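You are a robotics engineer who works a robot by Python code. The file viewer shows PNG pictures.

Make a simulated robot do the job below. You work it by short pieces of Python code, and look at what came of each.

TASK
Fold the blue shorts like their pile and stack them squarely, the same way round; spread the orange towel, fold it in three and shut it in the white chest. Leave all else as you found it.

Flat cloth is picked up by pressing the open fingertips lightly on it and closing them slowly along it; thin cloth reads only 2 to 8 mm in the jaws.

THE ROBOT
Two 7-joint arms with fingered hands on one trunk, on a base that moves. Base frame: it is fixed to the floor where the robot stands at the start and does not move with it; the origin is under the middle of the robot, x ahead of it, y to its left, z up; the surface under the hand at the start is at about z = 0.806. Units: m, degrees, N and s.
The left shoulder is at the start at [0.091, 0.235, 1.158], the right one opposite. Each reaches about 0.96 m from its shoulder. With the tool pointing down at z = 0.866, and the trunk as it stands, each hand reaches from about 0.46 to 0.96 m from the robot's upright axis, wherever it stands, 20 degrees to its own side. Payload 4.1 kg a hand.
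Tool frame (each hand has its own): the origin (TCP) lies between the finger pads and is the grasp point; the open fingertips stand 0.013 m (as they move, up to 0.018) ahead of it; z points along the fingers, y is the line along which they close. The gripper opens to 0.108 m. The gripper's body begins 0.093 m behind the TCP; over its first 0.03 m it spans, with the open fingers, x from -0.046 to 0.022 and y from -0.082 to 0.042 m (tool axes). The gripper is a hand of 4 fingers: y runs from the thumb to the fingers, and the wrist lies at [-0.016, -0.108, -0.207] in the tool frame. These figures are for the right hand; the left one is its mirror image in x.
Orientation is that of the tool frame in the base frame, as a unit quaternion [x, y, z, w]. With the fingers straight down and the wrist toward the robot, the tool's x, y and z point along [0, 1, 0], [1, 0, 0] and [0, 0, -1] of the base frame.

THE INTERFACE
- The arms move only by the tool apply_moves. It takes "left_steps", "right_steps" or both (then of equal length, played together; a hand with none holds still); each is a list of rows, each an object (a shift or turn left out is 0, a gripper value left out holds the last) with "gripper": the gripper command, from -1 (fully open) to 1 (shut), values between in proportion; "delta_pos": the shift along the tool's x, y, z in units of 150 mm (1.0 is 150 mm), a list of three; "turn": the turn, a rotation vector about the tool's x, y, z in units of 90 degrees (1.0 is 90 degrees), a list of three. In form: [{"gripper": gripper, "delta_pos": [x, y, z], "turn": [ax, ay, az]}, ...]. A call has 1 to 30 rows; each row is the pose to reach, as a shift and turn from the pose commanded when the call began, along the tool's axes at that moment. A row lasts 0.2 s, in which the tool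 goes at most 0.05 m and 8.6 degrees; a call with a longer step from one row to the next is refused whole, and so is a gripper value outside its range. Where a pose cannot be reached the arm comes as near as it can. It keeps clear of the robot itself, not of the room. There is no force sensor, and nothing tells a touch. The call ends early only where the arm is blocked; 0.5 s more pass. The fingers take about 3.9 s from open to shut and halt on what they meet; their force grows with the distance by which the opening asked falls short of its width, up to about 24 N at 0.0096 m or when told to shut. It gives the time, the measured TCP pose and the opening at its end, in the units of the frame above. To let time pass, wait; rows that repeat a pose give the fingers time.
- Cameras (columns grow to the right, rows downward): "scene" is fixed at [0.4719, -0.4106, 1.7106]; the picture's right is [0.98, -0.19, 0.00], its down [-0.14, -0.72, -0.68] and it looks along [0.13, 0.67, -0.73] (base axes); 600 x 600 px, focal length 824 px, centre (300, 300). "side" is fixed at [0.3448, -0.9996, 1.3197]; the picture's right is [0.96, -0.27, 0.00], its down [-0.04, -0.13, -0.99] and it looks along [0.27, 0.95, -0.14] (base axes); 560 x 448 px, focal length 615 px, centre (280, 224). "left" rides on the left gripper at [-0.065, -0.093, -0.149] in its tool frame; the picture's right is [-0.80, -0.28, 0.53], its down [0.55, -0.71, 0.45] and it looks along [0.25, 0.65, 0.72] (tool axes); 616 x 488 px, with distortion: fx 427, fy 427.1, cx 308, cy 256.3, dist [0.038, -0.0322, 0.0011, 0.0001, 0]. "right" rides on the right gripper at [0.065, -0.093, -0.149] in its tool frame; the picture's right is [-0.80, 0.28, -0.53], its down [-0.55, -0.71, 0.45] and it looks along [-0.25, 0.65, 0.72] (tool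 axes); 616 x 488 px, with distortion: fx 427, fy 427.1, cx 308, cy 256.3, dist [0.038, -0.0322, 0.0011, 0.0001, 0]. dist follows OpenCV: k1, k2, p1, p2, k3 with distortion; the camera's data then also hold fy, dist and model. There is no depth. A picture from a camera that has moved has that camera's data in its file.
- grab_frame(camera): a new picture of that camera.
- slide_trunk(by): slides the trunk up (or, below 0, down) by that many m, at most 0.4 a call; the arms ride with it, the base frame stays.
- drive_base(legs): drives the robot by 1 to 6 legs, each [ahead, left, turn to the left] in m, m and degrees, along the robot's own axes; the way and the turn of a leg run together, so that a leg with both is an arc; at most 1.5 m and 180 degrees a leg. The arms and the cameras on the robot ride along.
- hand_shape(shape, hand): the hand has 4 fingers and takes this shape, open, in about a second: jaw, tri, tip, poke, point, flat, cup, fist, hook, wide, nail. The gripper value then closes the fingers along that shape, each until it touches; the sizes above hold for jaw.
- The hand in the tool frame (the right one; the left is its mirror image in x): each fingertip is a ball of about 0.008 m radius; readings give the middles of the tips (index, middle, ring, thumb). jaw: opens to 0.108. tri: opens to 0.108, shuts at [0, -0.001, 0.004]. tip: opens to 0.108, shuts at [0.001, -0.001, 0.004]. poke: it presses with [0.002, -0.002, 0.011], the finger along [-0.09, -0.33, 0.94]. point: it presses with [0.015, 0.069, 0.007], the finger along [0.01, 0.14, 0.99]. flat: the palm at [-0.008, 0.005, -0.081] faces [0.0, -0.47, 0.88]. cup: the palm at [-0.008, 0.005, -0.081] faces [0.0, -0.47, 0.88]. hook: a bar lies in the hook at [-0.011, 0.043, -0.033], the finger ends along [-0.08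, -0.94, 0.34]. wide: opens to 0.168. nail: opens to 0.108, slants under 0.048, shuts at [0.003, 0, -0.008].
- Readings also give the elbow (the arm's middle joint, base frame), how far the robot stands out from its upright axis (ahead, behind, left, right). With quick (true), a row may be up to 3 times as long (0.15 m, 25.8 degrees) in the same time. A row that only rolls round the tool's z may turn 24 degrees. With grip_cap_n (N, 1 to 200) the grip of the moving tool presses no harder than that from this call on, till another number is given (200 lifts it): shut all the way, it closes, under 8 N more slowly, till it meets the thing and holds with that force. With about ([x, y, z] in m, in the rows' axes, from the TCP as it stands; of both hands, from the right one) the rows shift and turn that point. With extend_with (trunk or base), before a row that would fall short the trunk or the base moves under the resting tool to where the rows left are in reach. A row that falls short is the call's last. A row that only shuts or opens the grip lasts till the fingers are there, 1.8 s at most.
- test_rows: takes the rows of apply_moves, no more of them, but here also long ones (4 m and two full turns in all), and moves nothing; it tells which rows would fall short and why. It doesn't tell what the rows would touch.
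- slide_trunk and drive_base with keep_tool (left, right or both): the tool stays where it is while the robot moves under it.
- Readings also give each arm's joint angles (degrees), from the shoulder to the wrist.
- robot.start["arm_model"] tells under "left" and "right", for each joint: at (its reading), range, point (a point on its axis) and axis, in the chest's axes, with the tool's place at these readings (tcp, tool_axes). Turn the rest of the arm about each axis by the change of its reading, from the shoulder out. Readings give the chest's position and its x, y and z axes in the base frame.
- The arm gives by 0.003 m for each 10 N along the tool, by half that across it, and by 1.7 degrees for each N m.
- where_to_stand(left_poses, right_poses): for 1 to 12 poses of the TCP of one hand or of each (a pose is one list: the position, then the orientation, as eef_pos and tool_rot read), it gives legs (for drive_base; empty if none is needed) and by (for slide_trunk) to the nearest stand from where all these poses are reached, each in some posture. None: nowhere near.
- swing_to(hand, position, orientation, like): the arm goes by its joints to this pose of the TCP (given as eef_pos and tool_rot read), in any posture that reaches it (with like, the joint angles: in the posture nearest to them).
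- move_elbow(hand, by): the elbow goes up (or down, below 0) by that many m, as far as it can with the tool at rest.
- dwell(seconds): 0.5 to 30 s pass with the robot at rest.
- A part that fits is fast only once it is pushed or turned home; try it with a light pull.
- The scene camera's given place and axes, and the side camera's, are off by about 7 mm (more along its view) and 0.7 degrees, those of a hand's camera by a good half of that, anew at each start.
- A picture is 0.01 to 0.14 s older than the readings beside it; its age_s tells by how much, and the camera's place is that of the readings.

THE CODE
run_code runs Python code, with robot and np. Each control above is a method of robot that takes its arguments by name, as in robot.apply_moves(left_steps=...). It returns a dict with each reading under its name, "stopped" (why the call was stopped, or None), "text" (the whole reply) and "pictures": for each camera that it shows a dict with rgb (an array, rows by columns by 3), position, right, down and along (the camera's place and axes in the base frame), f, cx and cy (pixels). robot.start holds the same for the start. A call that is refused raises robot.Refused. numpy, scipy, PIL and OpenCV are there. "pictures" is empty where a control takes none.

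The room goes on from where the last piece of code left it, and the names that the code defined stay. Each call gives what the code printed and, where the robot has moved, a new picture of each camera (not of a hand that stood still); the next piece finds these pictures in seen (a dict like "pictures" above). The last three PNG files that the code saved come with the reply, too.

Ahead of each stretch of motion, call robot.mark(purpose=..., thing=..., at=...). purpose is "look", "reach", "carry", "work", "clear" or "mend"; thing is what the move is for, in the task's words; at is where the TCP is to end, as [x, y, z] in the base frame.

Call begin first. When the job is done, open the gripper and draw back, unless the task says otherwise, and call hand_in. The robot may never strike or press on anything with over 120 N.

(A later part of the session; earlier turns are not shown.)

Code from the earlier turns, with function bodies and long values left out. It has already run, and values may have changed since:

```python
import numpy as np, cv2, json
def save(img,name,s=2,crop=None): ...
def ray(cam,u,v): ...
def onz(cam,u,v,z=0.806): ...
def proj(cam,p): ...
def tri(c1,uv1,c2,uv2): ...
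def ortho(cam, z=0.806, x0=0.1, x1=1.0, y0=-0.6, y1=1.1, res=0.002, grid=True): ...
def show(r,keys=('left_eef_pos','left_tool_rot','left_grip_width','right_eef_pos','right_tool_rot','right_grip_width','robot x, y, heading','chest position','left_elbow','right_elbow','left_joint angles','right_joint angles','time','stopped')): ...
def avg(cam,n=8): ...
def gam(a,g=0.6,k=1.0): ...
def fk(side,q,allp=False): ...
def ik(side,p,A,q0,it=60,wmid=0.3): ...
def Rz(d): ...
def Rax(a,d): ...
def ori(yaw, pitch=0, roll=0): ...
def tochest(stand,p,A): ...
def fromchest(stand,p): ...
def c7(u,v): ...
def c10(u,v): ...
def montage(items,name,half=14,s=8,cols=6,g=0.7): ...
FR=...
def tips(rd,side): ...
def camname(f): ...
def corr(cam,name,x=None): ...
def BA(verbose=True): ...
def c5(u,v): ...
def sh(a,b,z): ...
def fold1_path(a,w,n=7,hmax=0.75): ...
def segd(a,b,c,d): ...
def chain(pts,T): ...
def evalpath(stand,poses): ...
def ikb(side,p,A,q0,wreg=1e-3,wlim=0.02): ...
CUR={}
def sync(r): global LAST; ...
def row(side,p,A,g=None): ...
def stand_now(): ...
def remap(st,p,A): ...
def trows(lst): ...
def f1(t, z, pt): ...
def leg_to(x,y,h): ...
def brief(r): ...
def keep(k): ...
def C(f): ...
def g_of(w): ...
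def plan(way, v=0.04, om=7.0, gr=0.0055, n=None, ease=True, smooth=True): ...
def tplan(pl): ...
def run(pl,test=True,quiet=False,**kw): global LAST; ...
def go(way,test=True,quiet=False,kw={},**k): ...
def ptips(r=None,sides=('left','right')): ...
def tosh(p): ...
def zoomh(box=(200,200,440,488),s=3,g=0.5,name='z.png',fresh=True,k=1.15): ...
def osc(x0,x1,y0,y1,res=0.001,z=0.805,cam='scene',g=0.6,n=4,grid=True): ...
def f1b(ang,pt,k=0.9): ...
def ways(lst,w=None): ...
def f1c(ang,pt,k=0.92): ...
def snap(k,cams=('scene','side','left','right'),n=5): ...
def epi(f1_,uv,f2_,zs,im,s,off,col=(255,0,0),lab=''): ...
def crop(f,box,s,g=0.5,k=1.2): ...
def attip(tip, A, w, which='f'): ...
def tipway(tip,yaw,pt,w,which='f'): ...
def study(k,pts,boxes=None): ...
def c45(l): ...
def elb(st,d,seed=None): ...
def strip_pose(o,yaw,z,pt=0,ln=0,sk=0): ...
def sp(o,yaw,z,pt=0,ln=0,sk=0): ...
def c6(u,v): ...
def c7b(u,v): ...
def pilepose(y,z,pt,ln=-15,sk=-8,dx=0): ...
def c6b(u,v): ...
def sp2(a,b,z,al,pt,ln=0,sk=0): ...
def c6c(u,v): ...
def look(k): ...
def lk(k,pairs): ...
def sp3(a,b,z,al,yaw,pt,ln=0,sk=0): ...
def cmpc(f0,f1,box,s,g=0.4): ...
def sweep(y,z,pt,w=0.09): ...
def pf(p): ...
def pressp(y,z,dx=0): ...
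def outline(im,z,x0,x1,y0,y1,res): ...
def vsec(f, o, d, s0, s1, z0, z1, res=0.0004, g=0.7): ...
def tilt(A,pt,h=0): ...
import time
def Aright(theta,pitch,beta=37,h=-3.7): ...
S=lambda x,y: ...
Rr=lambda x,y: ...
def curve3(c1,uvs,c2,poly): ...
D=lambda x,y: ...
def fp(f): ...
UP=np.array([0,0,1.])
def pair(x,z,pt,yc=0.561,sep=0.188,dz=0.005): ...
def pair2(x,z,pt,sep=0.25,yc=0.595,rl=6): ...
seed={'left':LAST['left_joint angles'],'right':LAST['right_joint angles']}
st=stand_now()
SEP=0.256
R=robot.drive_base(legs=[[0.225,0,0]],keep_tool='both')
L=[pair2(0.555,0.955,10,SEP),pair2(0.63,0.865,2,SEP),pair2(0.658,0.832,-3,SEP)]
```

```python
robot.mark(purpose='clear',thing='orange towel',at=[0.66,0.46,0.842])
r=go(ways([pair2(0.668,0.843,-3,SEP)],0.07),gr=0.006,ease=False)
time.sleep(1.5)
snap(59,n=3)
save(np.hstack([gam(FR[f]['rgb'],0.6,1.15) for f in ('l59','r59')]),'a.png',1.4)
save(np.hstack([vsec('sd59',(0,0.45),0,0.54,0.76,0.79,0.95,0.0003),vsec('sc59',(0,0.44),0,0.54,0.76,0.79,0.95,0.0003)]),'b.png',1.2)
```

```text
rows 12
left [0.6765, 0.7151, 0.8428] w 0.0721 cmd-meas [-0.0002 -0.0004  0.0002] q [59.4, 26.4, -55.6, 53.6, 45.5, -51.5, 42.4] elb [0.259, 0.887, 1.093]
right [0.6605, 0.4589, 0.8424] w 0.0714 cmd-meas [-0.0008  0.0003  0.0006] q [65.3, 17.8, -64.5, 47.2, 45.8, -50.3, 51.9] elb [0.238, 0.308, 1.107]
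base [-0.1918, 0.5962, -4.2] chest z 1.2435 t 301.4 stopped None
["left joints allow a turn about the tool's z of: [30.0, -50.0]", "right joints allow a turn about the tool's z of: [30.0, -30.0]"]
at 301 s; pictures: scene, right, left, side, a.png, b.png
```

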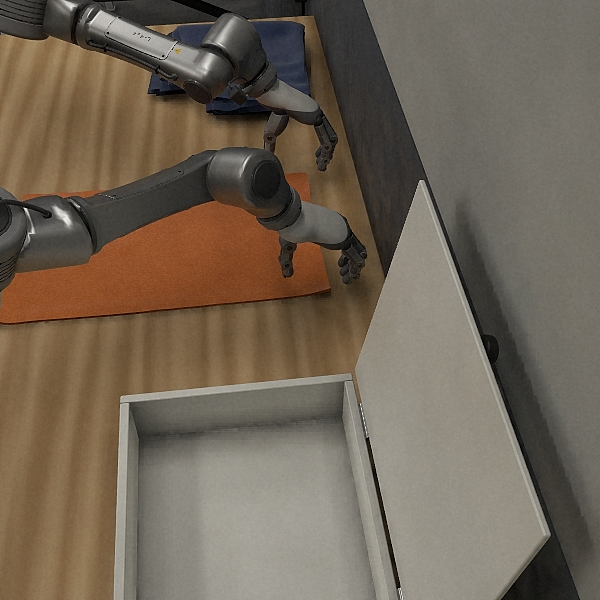

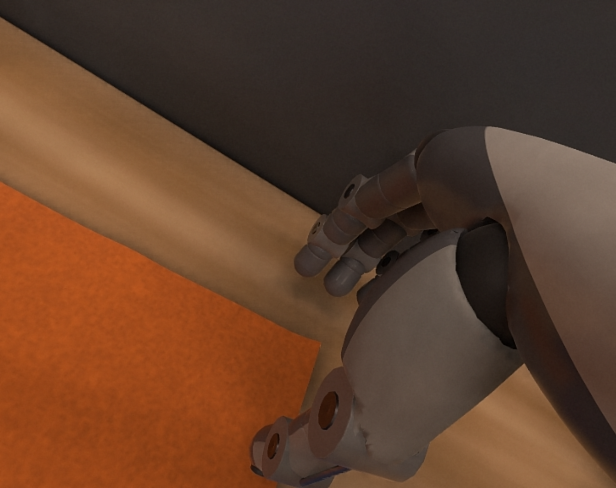

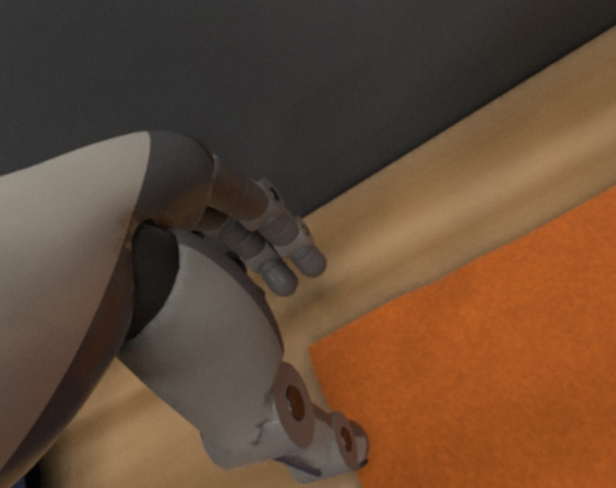

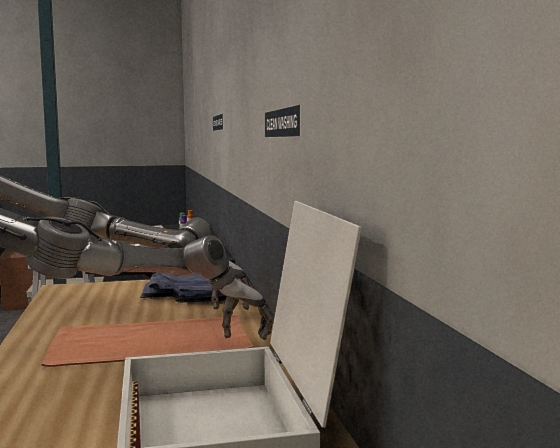

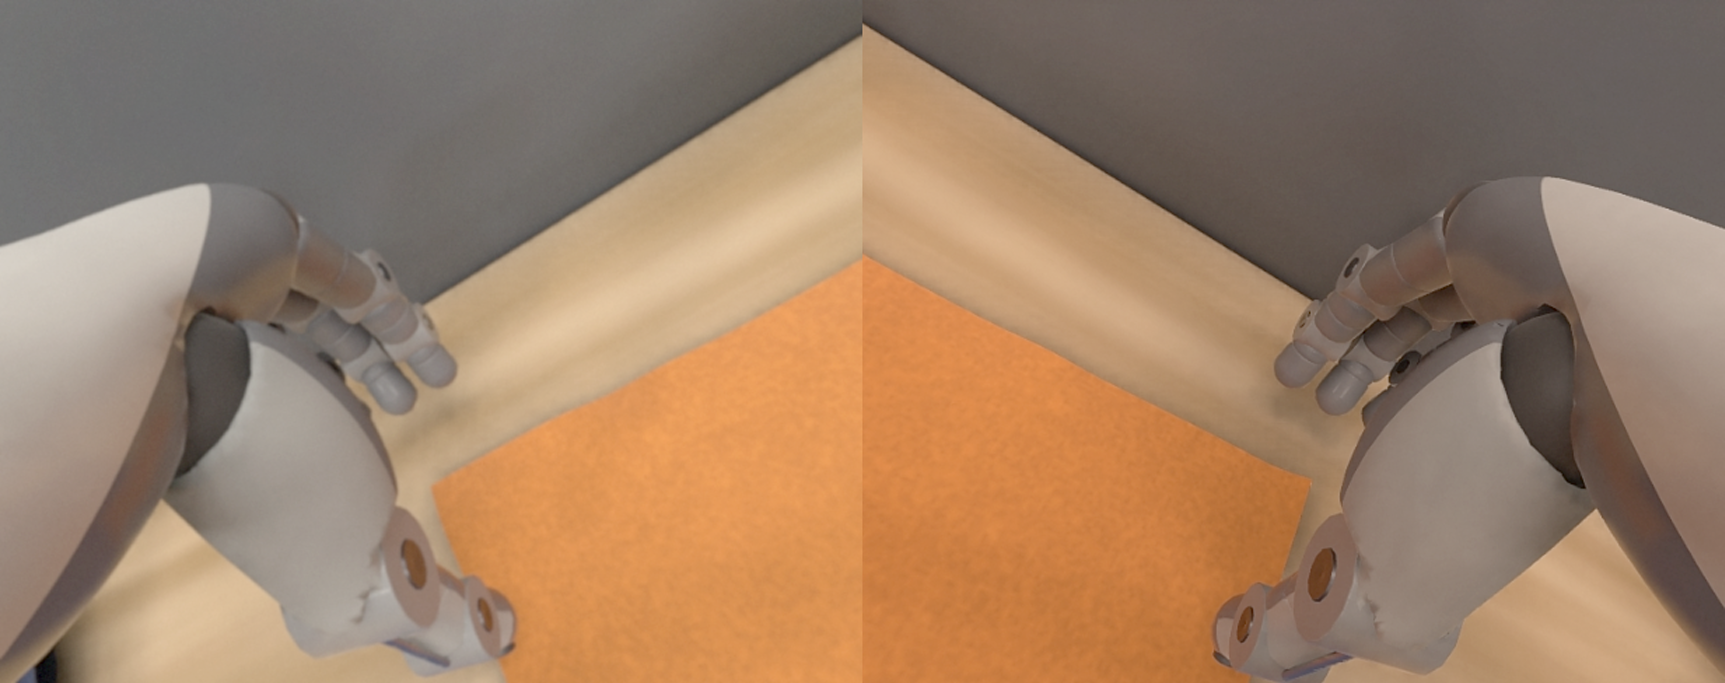

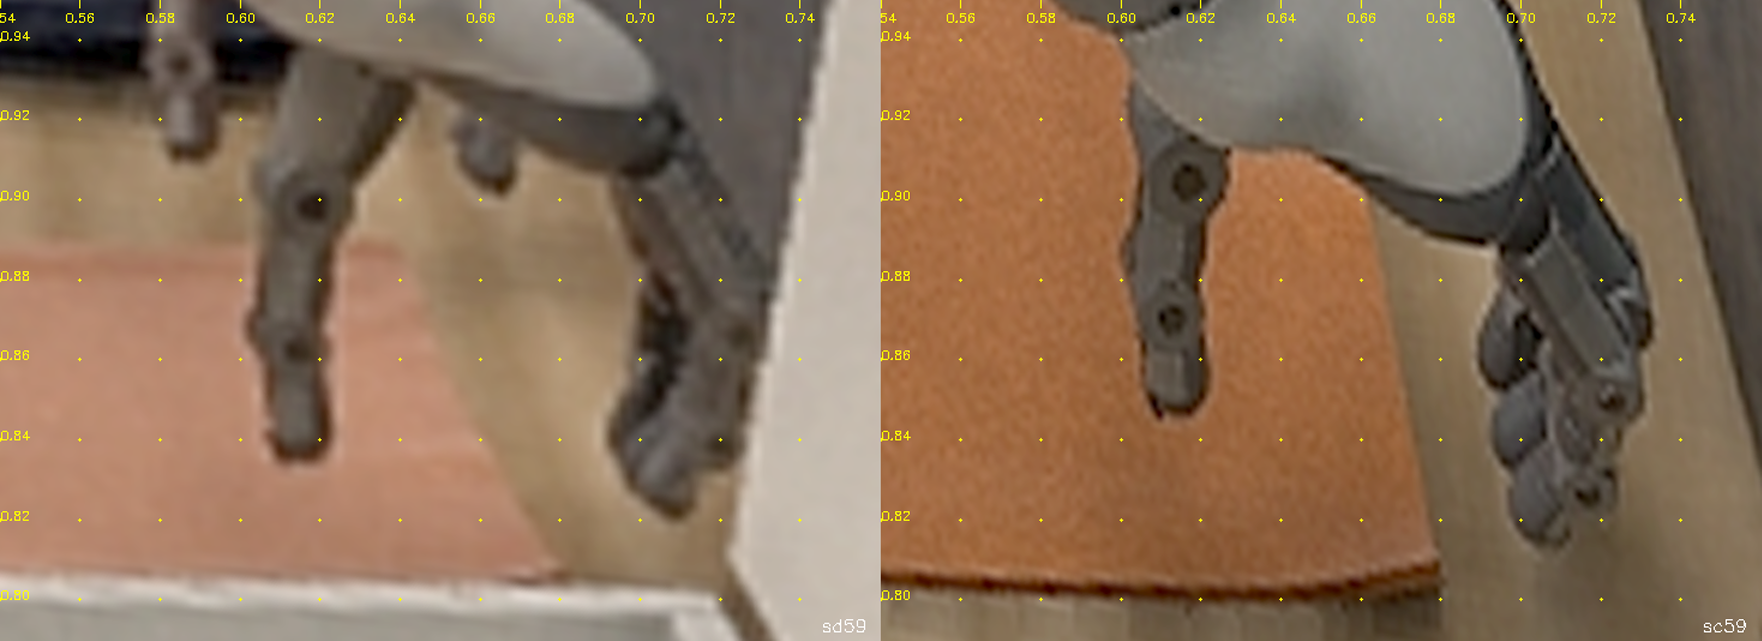

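```python
snap(60,n=8)
save(montage([crop('sc60',(315,275,345,305),14,0.6,1.2),crop('sc60',(294,157,324,187),14,0.6,1.2),crop('sc60',(9,179,39,209),14,0.6,1.2),crop('sd60',(25,350,55,380),14,0.6,1.2)],4) if False else np.hstack([crop('sc60',(315,275,345,305),14,0.6,1.2),crop('sc60',(294,157,324,187),14,0.6,1.2),crop('sc60',(9,179,39,209),14,0.6,1.2),crop('sd60',(25,350,55,380),14,0.6,1.2)]),'a.png',1)
cs=C('sc60')
print('A',tri(cs,(330,289.5),C('r60'),(319.5,342.5)))
print('B',tri(cs,(309,172),C('l60'),(308.5,346)))
print('C',onz(cs,24,194,0.806), tri(cs,(24,194),C('sd60'),(60,326)))
print('D',onz(C('sd60'),40,364,0.807))
save(np.hstack([gam(ortho(C(f),0.805,0.60,0.74,y0,y0+0.16,0.00025),0.6,1.1) for f,y0 in (('l60',0.62),('r60',0.40))]),'b.png',1.2)
save(gam(ortho(C('sc60'),0.805,0.12,0.80,0.35,0.85,0.0007),0.65,1.1),'c.png',1)
```

```text
A (array([0.6794, 0.4382, 0.8086]), np.float64(0.0018750814104958476))
B (array([0.7018, 0.733 , 0.8013]), np.float64(0.004617828843309084))
C [0.2085 0.7618 0.806 ] (array([0.208 , 0.7587, 0.8088]), np.float64(0.0026845587630005057))
D [0.181  0.4706 0.807 ]
at 301 s; pictures: a.png, b.png, c.png
```

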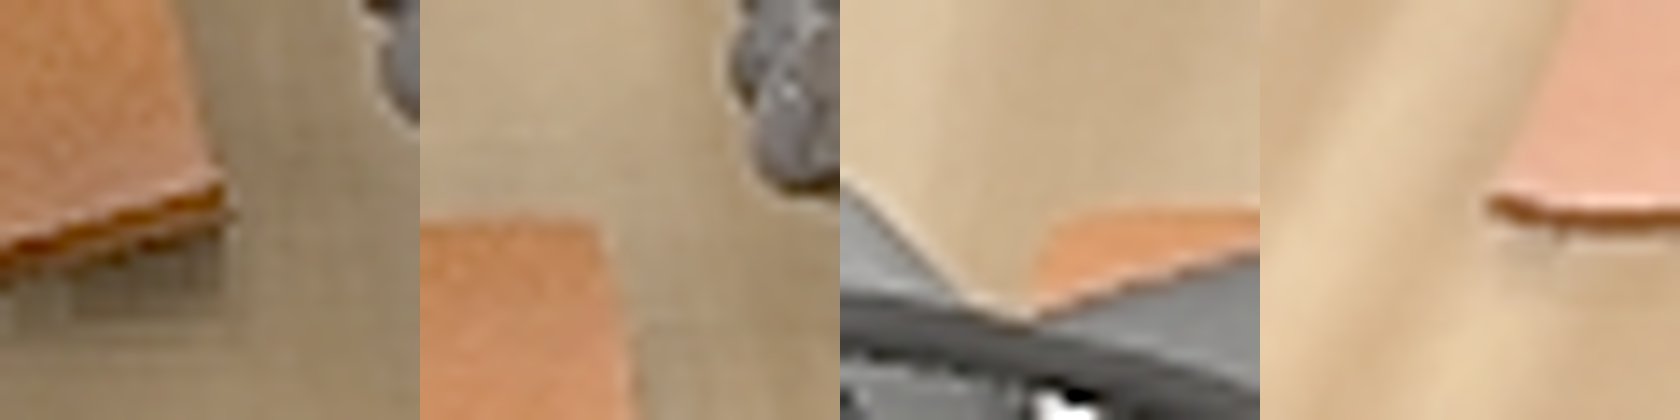

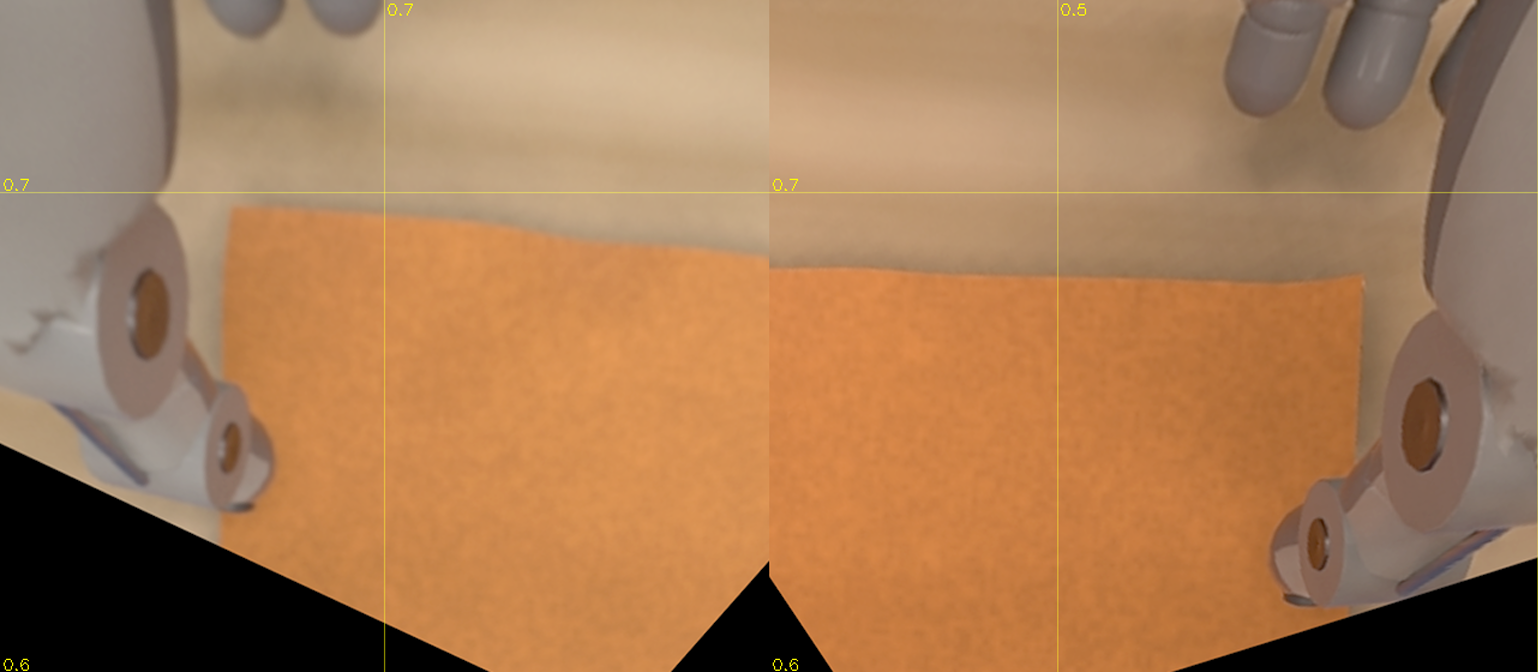

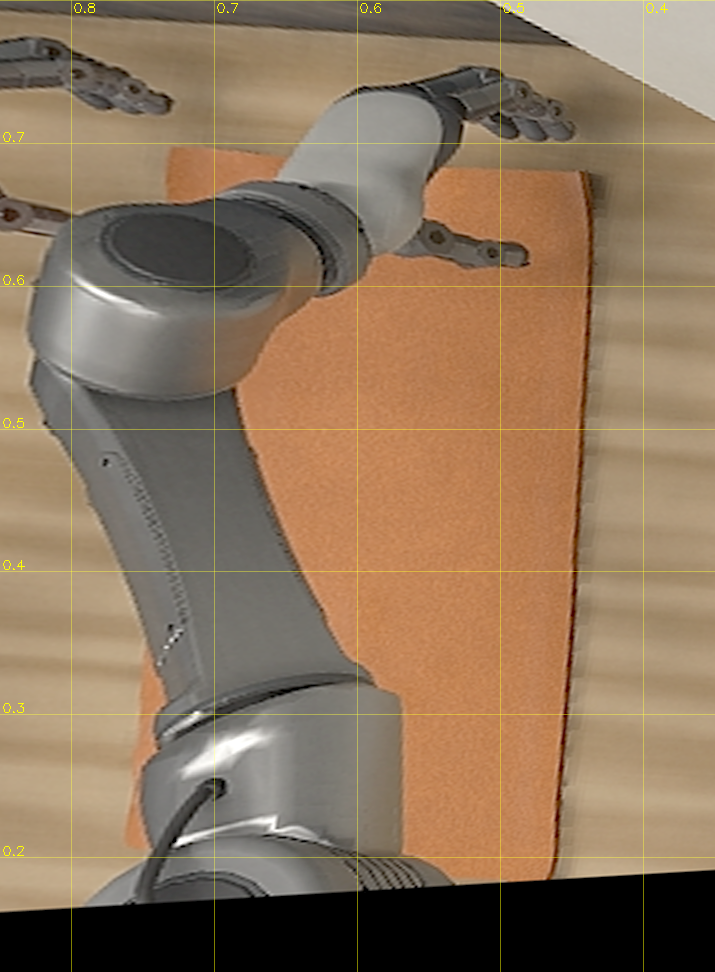

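```python
TA,TB,TC,TD=[np.array(p+(0,)) for p in ((0.679,0.437),(0.696,0.732),(0.208,0.759),(0.181,0.462))]
HT=-3.2; TX=Rz(HT)@np.array([1.,0,0]); TY=Rz(HT)@np.array([0,1.,0]); LT=0.495
def tp(side,s,z,ins=0.024):
    p=(TD+(TA-TD)*s/LT+TY*ins) if side=='right' else (TC+(TB-TC)*s/LT-TY*ins)
    return p+UP*z
def tw(lst,ins=0.024,rl=3):
    return {sd:[(tp(sd,s,z,ins),ori(HT,pt,rl if sd=='right' else -rl),w) for s,z,pt,w in lst] for sd in ('left','right')}
w0=0.046; sT=LT-0.058; s0=sT+w0/2+0.0078; s1=sT+0.0115
robot.mark(purpose='reach',thing='orange towel',at=[float(v) for v in tp('right',s1,0.8125)])
go(tw([(s0,0.822,-2.5,w0),(s0,0.8128,-2.5,w0)]),v=0.008,gr=0.006,kw=dict(grip_cap_n=16)); ptips()
snap(61,('left','right'),n=2)
go(tw([(s1,0.8122,-2.5,0.006),(s1,0.8128,-2.5,0.0),(s1,0.8128,-2.5,0.0)]),gr=0.004,ease=False); ptips()
snap(62,n=2)
save(np.vstack([np.hstack([gam(FR[f]['rgb'],0.6,1.15) for f in ('l%d'%k,'r%d'%k)]) for k in (61,62)]),'a.png',1.3)
save(vsec('sc62',(0,0.44),0,0.54,0.76,0.79,0.95,0.0003),'b.png',1.2)
```

```text
rows 7
left [0.6685, 0.7097, 0.8152] w 0.0449 cmd-meas [-0.0007 -0.0002 -0.0024] q [57.9, 24.0, -57.3, 51.7, 40.4, -50.5, 45.6] elb [0.254, 0.875, 1.079]
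right [0.6545, 0.4626, 0.8148] w 0.046 cmd-meas [-0.0015 -0.0003 -0.002 ] q [64.1, 15.0, -66.4, 43.5, 42.9, -48.2, 51.9] elb [0.234, 0.324, 1.095]
base [-0.1918, 0.5962, -4.2] chest z 1.2436 t 303.3 stopped None
["left joints allow a turn about the tool's z of: [30.0, -40.0]", "right joints allow a turn about the tool's z of: [30.0, -20.0]"]
left tool [[-0.009, 0.0302, 0.0042], [0.0097, 0.0285, 0.0031], [0.0282, 0.0309, 0.0017], [0.0029, -0.0313, 0.0031]] z [0.8103 0.8104 0.8107 0.8132]
right tool [[0.0094, 0.0303, 0.0039], [-0.0093, 0.0301, 0.004], [-0.027, 0.0309, 0.0008], [-0.0026, -0.0307, 0.0027]] z [0.8102 0.8091 0.8112 0.8132]
rows 12
left [0.6492, 0.711, 0.8147] w 0.0108 cmd-meas [-0.0004 -0.0004 -0.0019] q [55.6, 27.3, -58.3, 59.8, 38.2, -52.9, 50.2] elb [0.246, 0.9, 1.072]
right [0.634, 0.4633, 0.8136] w 0.0103 cmd-meas [-0.0004  0.     -0.0008] q [61.7, 19.2, -67.3, 53.7, 39.4, -51.5, 57.6] elb [0.226, 0.293, 1.086]
base [-0.1918, 0.5962, -4.2] chest z 1.2434 t 306.7 stopped None
["left joints allow a turn about the tool's z of: [40.0, -50.0]", "right joints allow a turn about the tool's z of: [40.0, -30.0]"]
left tool [[-0.0082, 0.0131, 0.0042], [0.01, 0.0129, 0.003], [0.0272, 0.0072, 0.0016], [-0.0012, -0.0051, 0.0011]] z [0.8104 0.8106 0.8113 0.8139]
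right tool [[0.0081, 0.0117, 0.0037], [-0.01, 0.0121, 0.0042], [-0.0266, 0.0094, -0.0005], [0.0018, -0.0056, 0.0014]] z [0.8099 0.8083 0.8122 0.8125]
at 307 s; pictures: scene, right, left, side, a.png, b.png
```

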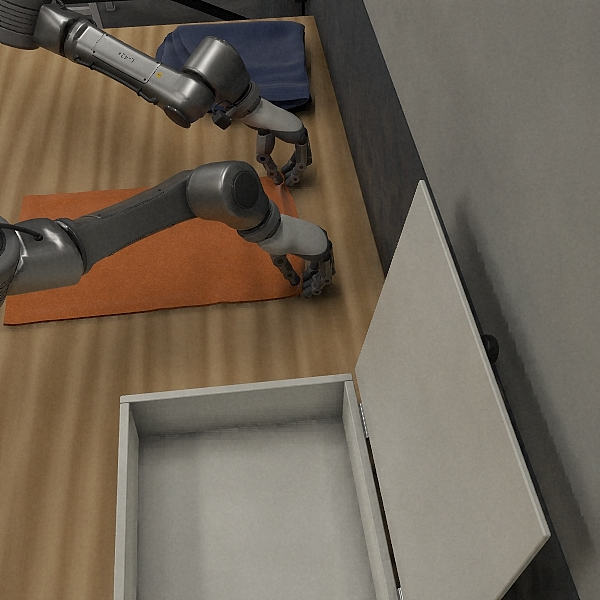

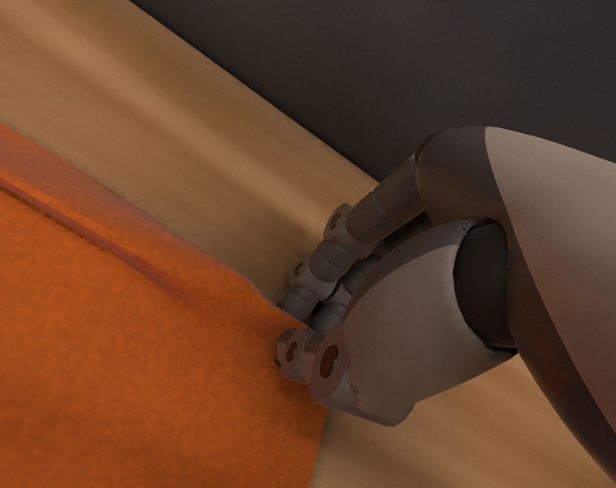

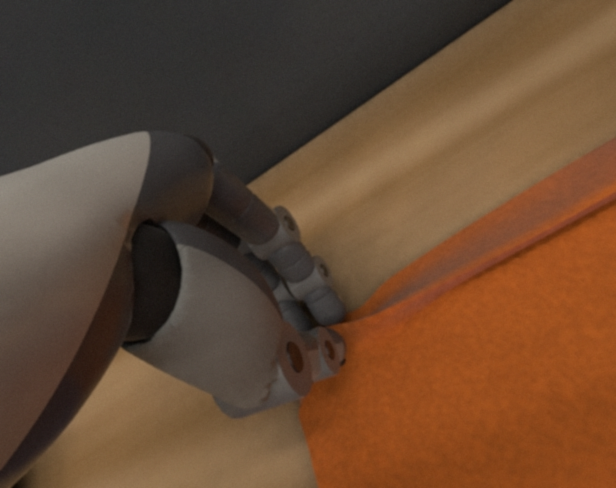

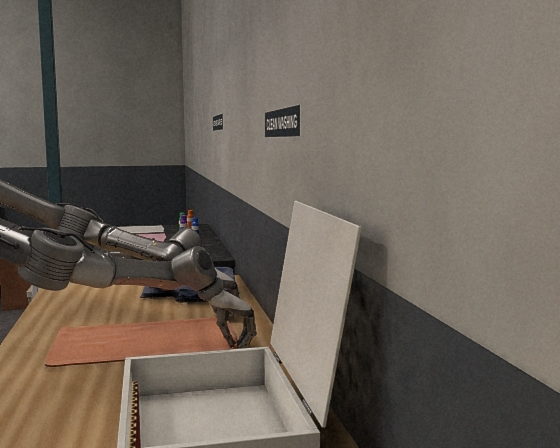

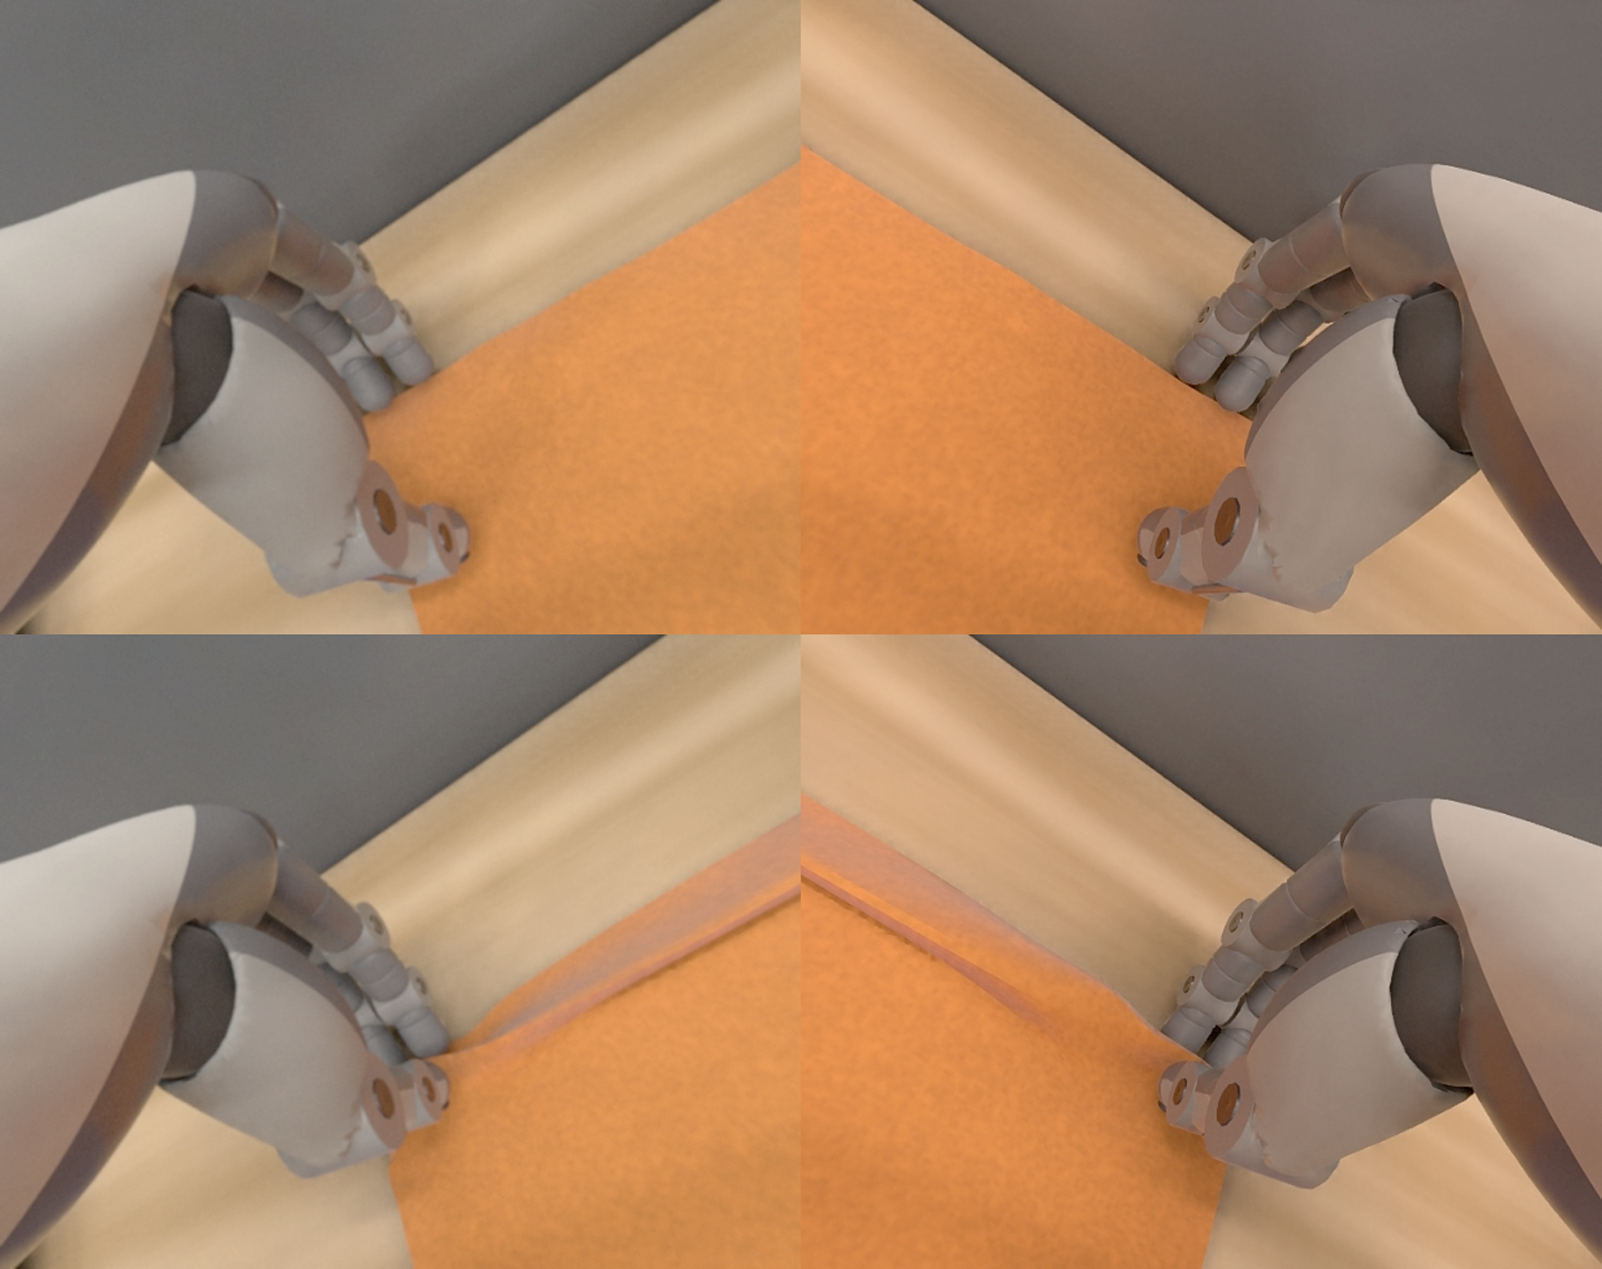

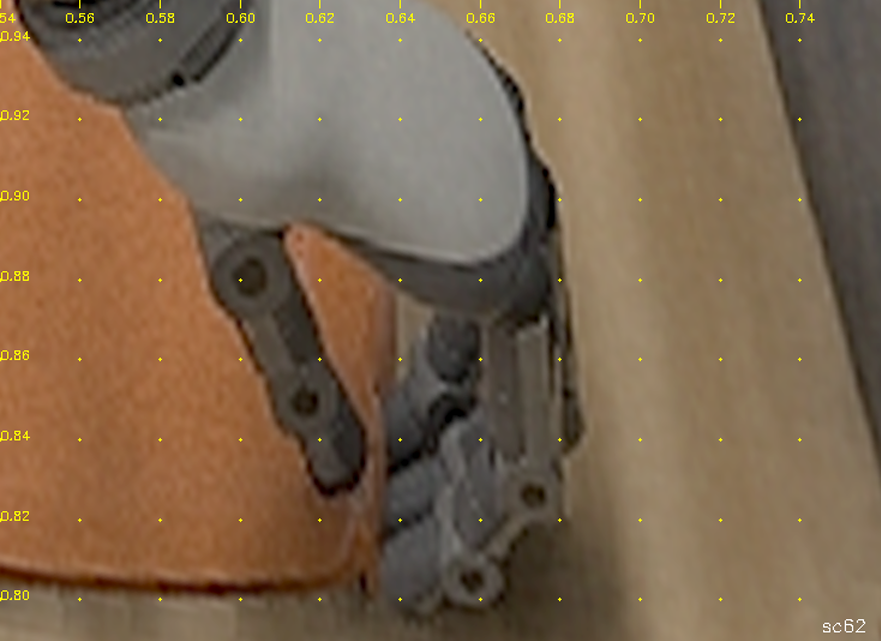

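```python
snap(63,n=8)
save(np.hstack([crop('sc63',(270,250,330,310),12,0.55,1.25),crop('sc63',(250,160,310,220),12,0.55,1.25)]),'a.png',1)
save(np.hstack([crop('l63',(280,220,520,400),3.5,0.6,1.2),crop('r63',(100,220,340,400),3.5,0.6,1.2)]),'b.png',1)
save(gam(ortho(C('sc63'),0.805,0.12,0.80,0.35,0.85,0.0007),0.65,1.1),'c.png',1)
print(onz(C('sc63'),3,324,0.807),onz(C('sc63'),24,194,0.806))
```

```text
[0.1905 0.4603 0.807 ] [0.2085 0.7618 0.806 ]
at 307 s; pictures: a.png, b.png, c.png
```

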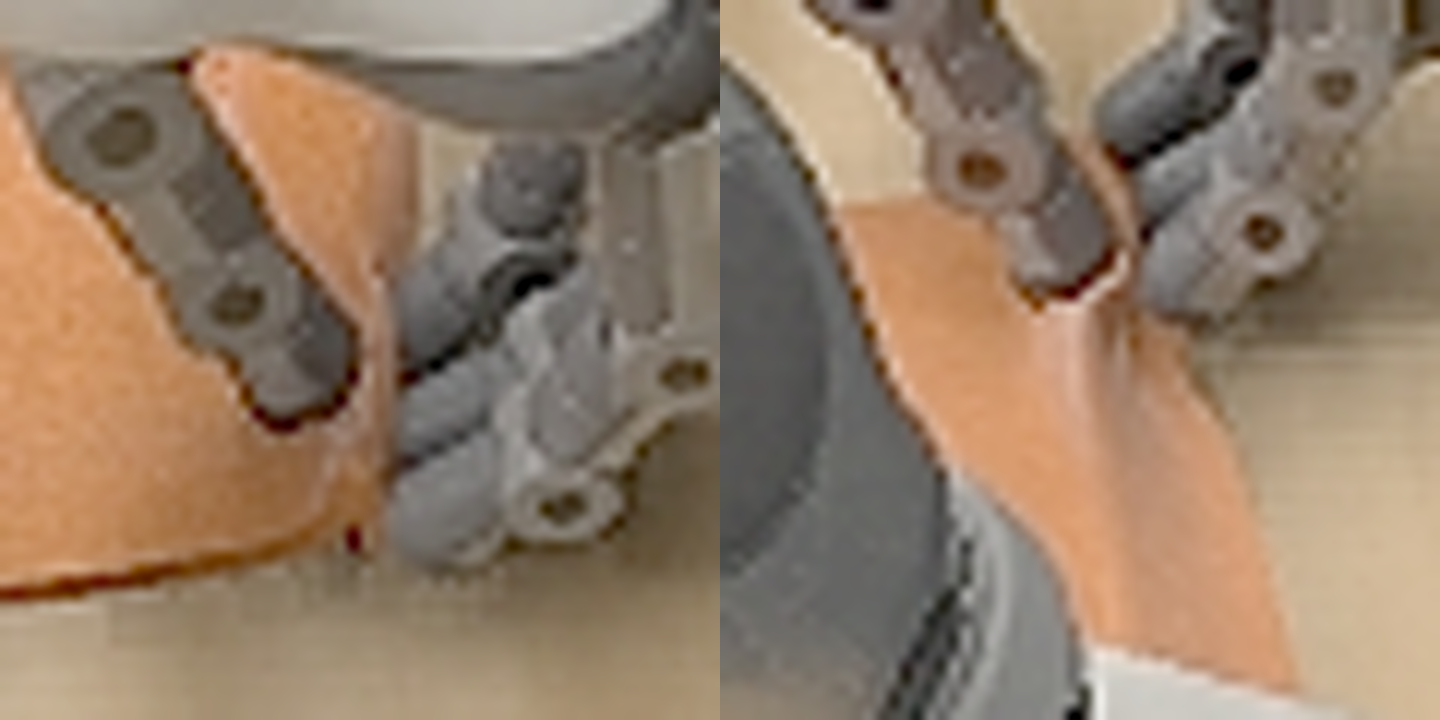

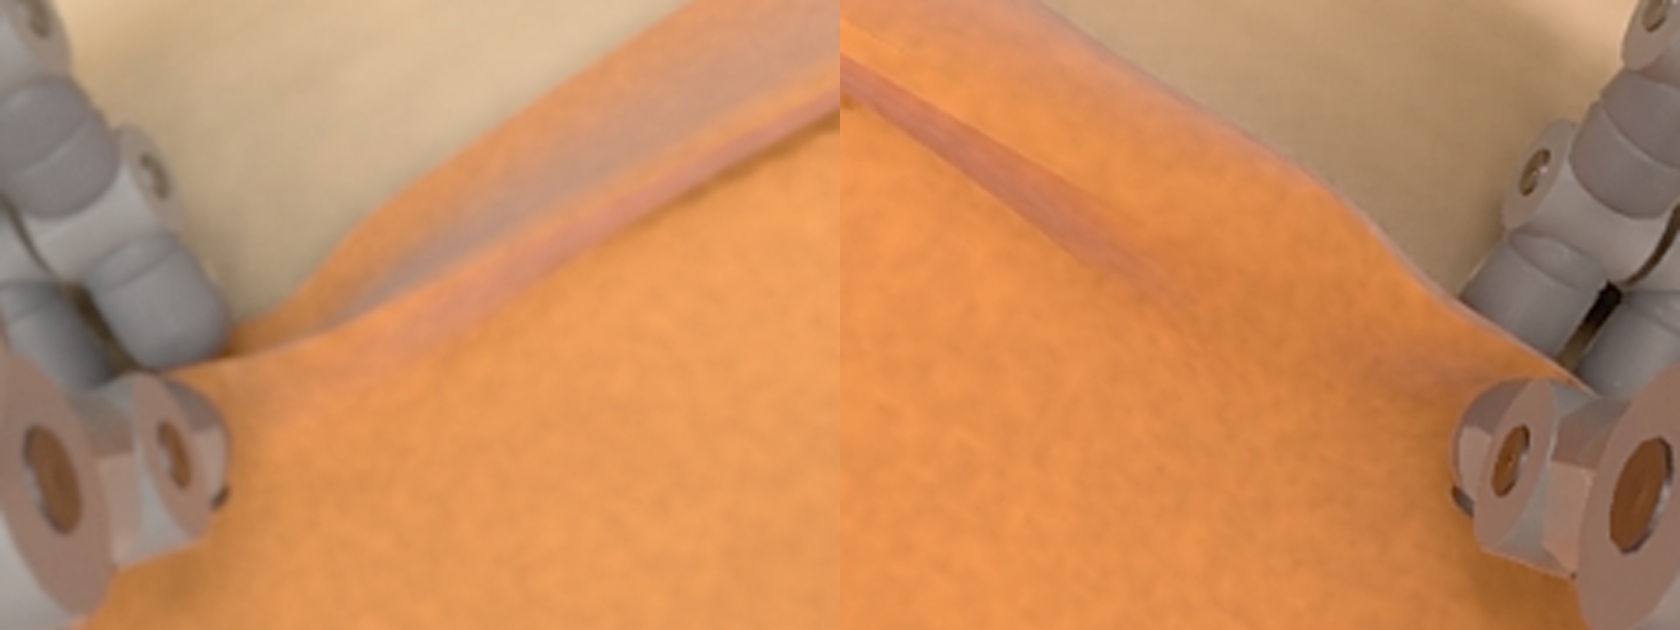

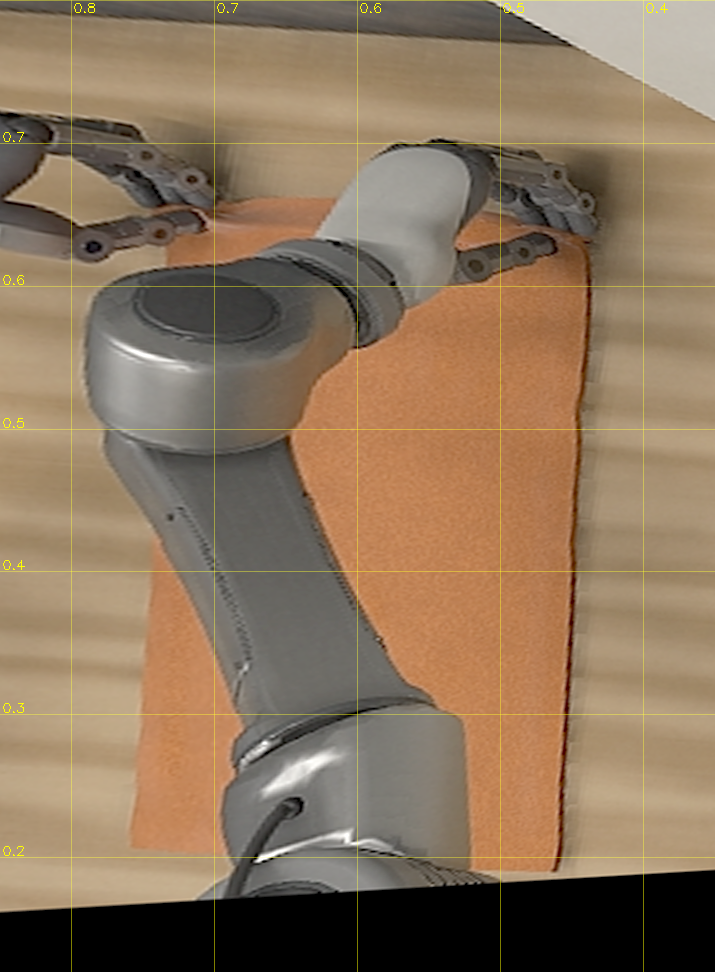

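```python
TD=np.array([0.190,0.460,0]); TC=np.array([0.206,0.758,0]); TA=TD+Rz(-2.8)@np.array([LT,0,0]); TB=TC+Rz(-3.0)@np.array([LT,0,0])
robot.mark(purpose='work',thing='orange towel',at=[float(v) for v in tp('right',0.222,0.83)])
go(tw([(0.437,0.845,0,None),(0.39,0.892,8,None),(0.325,0.905,15,None),(0.262,0.875,22,None),(0.232,0.845,25,None)]),v=0.02,om=4); ptips()
snap(64,n=3)
save(np.hstack([gam(FR[f]['rgb'],0.6,1.15) for f in ('l64','r64')]),'a.png',1.4)
save(vsec('sc64',(0,0.45),0,0.30,0.58,0.79,0.95,0.0003),'b.png',1.2)
```

```text
rows 16
left [0.4372, 0.7221, 0.8449] w 0.0079 cmd-meas [-0.0009 -0.0002  0.0001] q [22.0, 41.7, -57.2, 112.6, -20.1, -63.7, 82.5] elb [0.071, 1.041, 0.972]
right [0.4236, 0.472, 0.8444] w 0.004 cmd-meas [-0.0005  0.0006  0.0006] q [34.6, 36.0, -71.8, 109.0, -19.5, -72.9, 91.7] elb [0.085, 0.156, 0.987]
base [-0.1918, 0.5962, -4.2] chest z 1.2427 t 311.2 stopped None
["left joints allow a turn about the tool's z of: [350.0, -110.0]", "right joints allow a turn about the tool's z of: [90.0, -360.0]"]
left tool [[-0.0079, 0.0122, 0.0038], [0.0106, 0.013, 0.0036], [0.027, 0.0072, 0.0014], [-0.0012, -0.0051, 0.0011]] z [0.8471 0.8465 0.8451 0.8418]
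right tool [[0.0081, 0.0121, 0.005], [-0.0108, 0.0116, 0.0056], [-0.0278, 0.0044, 0.0001], [0.0018, -0.0056, 0.0014]] z [0.8454 0.8436 0.8446 0.8409]
at 311 s; pictures: scene, right, left, side, a.png, b.png
```

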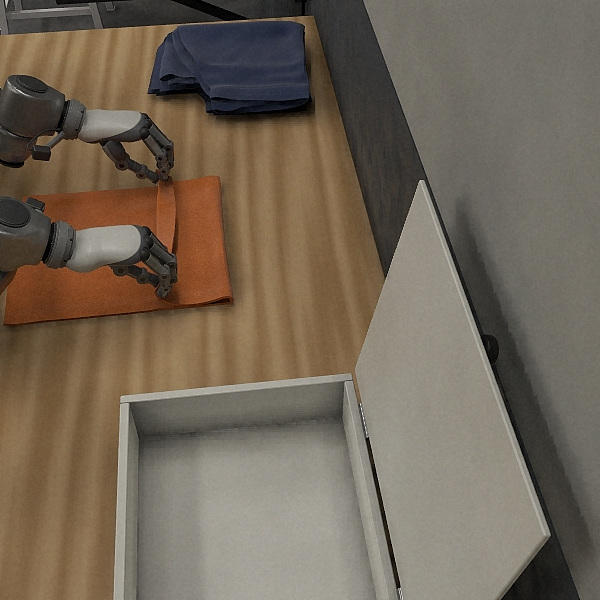

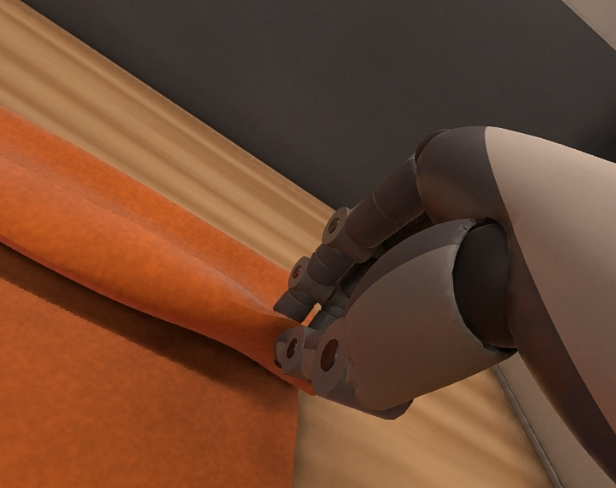

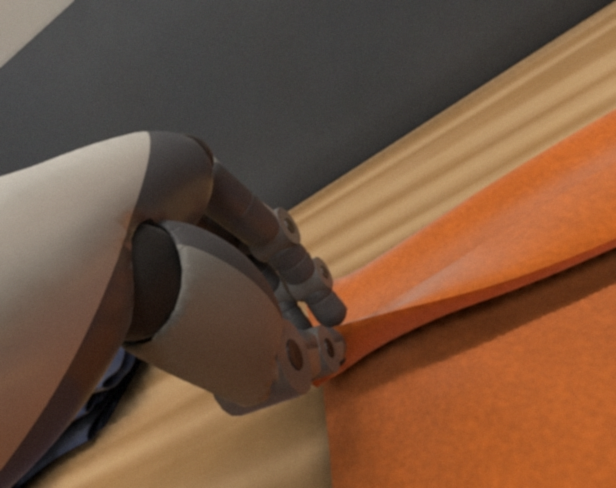

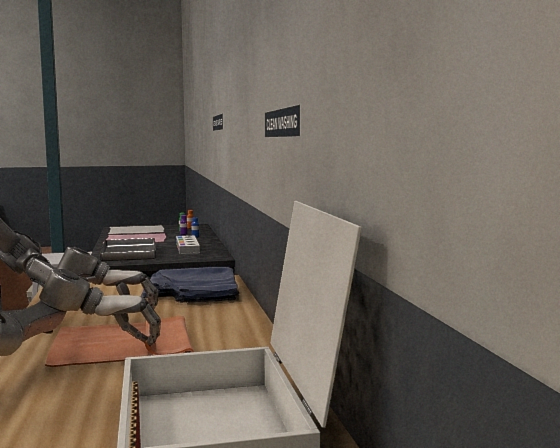

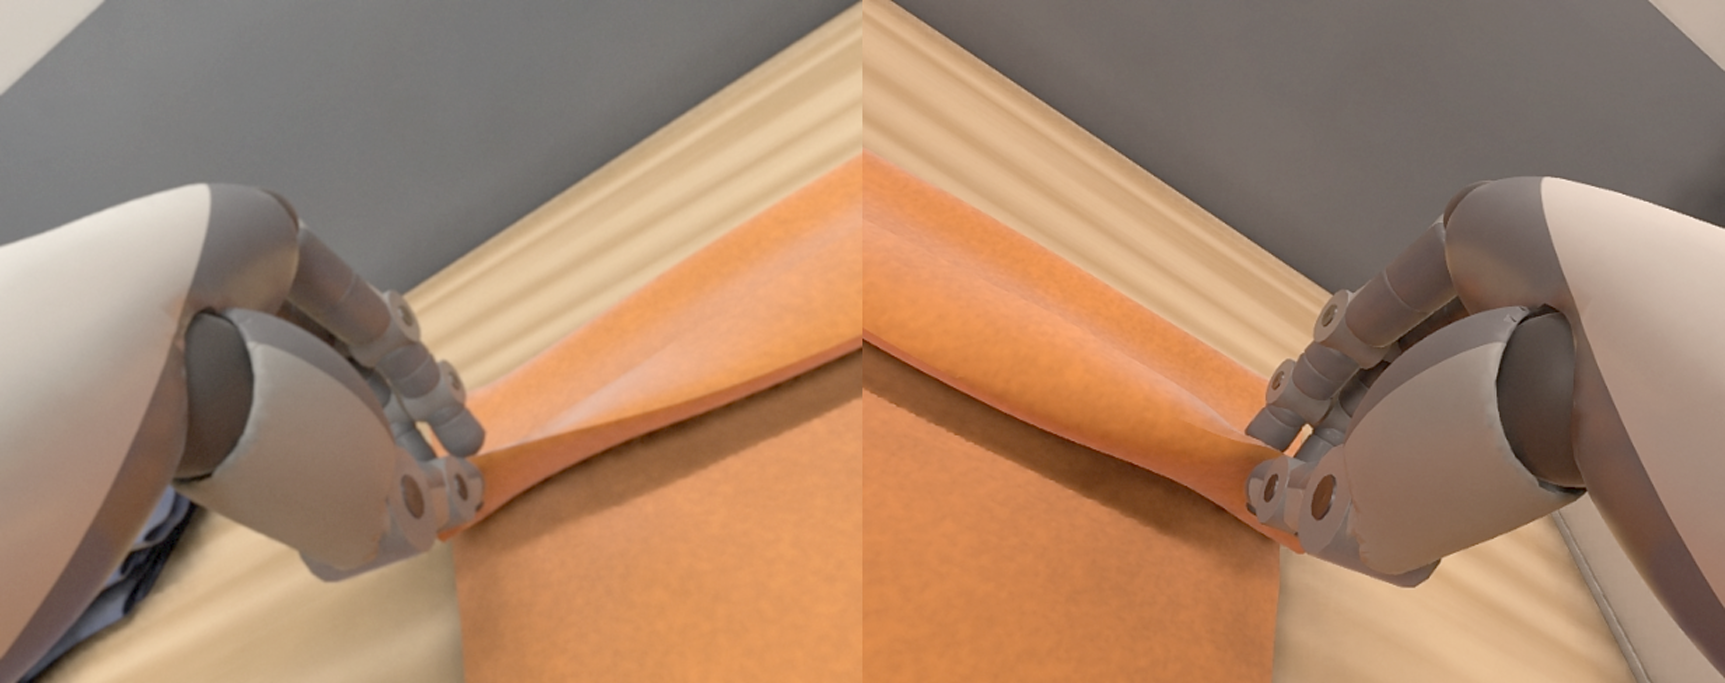

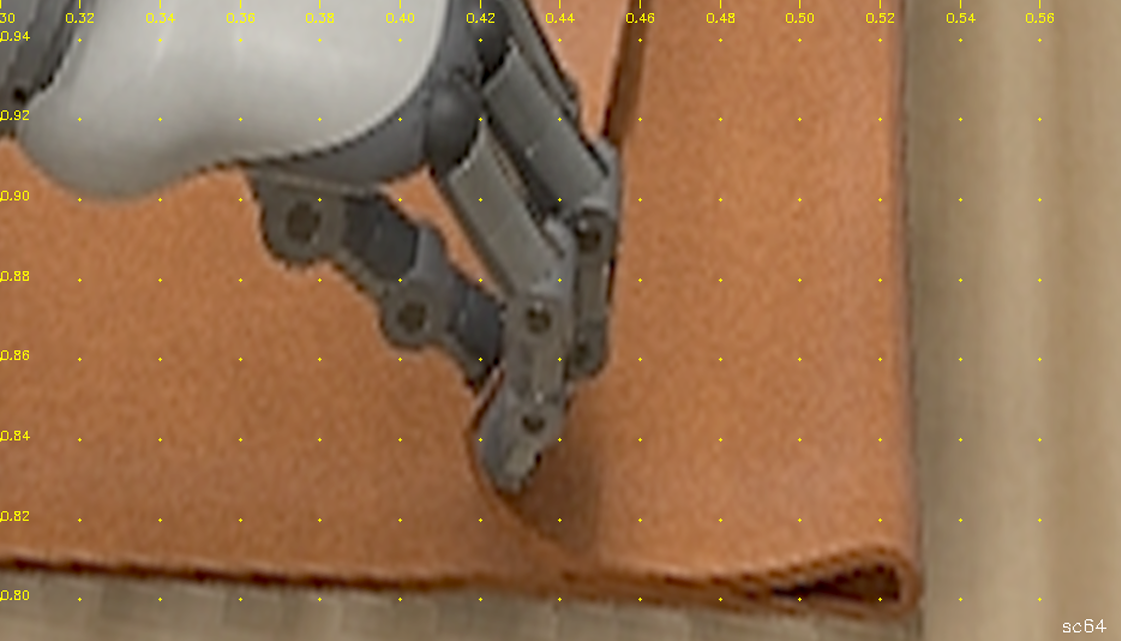

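```python
print('fold L',onz(C('sc64'),220,177,0.81),'fold R',onz(C('sc64'),234,299,0.81))
go(tw([(0.205,0.835,25,None)]),v=0.01,quiet=True)
snap(65,('scene',),n=2)
robot.mark(purpose='work',thing='orange towel',at=[float(v) for v in tp('right',0.19,0.845)])
go(tw([(0.203,0.838,22,0.016),(0.197,0.842,15,0.045)]),gr=0.006,ease=False)
time.sleep(0.6)
snap(66,n=3)
save(np.hstack([gam(FR[f]['rgb'],0.6,1.15) for f in ('l66','r66')]),'a.png',1.4)
save(np.vstack([vsec(f,(0,0.45),0,0.30,0.58,0.79,0.90,0.0003) for f in ('sc65','sc66')]),'b.png',1.2)
```

```text
fold L [0.5458 0.7397 0.81  ] fold R [0.5317 0.444  0.81  ]
rows 8
left [0.4023, 0.7242, 0.8415] w 0.0423 cmd-meas [-0.0009 -0.0005  0.0005] q [23.3, 43.8, -57.9, 119.6, -7.6, -71.7, 77.9] elb [0.077, 1.05, 0.984]
right [0.3884, 0.4742, 0.8422] w 0.0418 cmd-meas [-0.0003  0.0001 -0.0002] q [35.0, 36.9, -70.6, 116.0, -7.4, -79.2, 86.7] elb [0.087, 0.151, 0.992]
base [-0.1918, 0.5962, -4.2] chest z 1.2427 t 314.8 stopped None
["left joints allow a turn about the tool's z of: [350.0, -90.0]", "right joints allow a turn about the tool's z of: [70.0, -360.0]"]
at 315 s; pictures: scene, right, left, side, a.png, b.png
```

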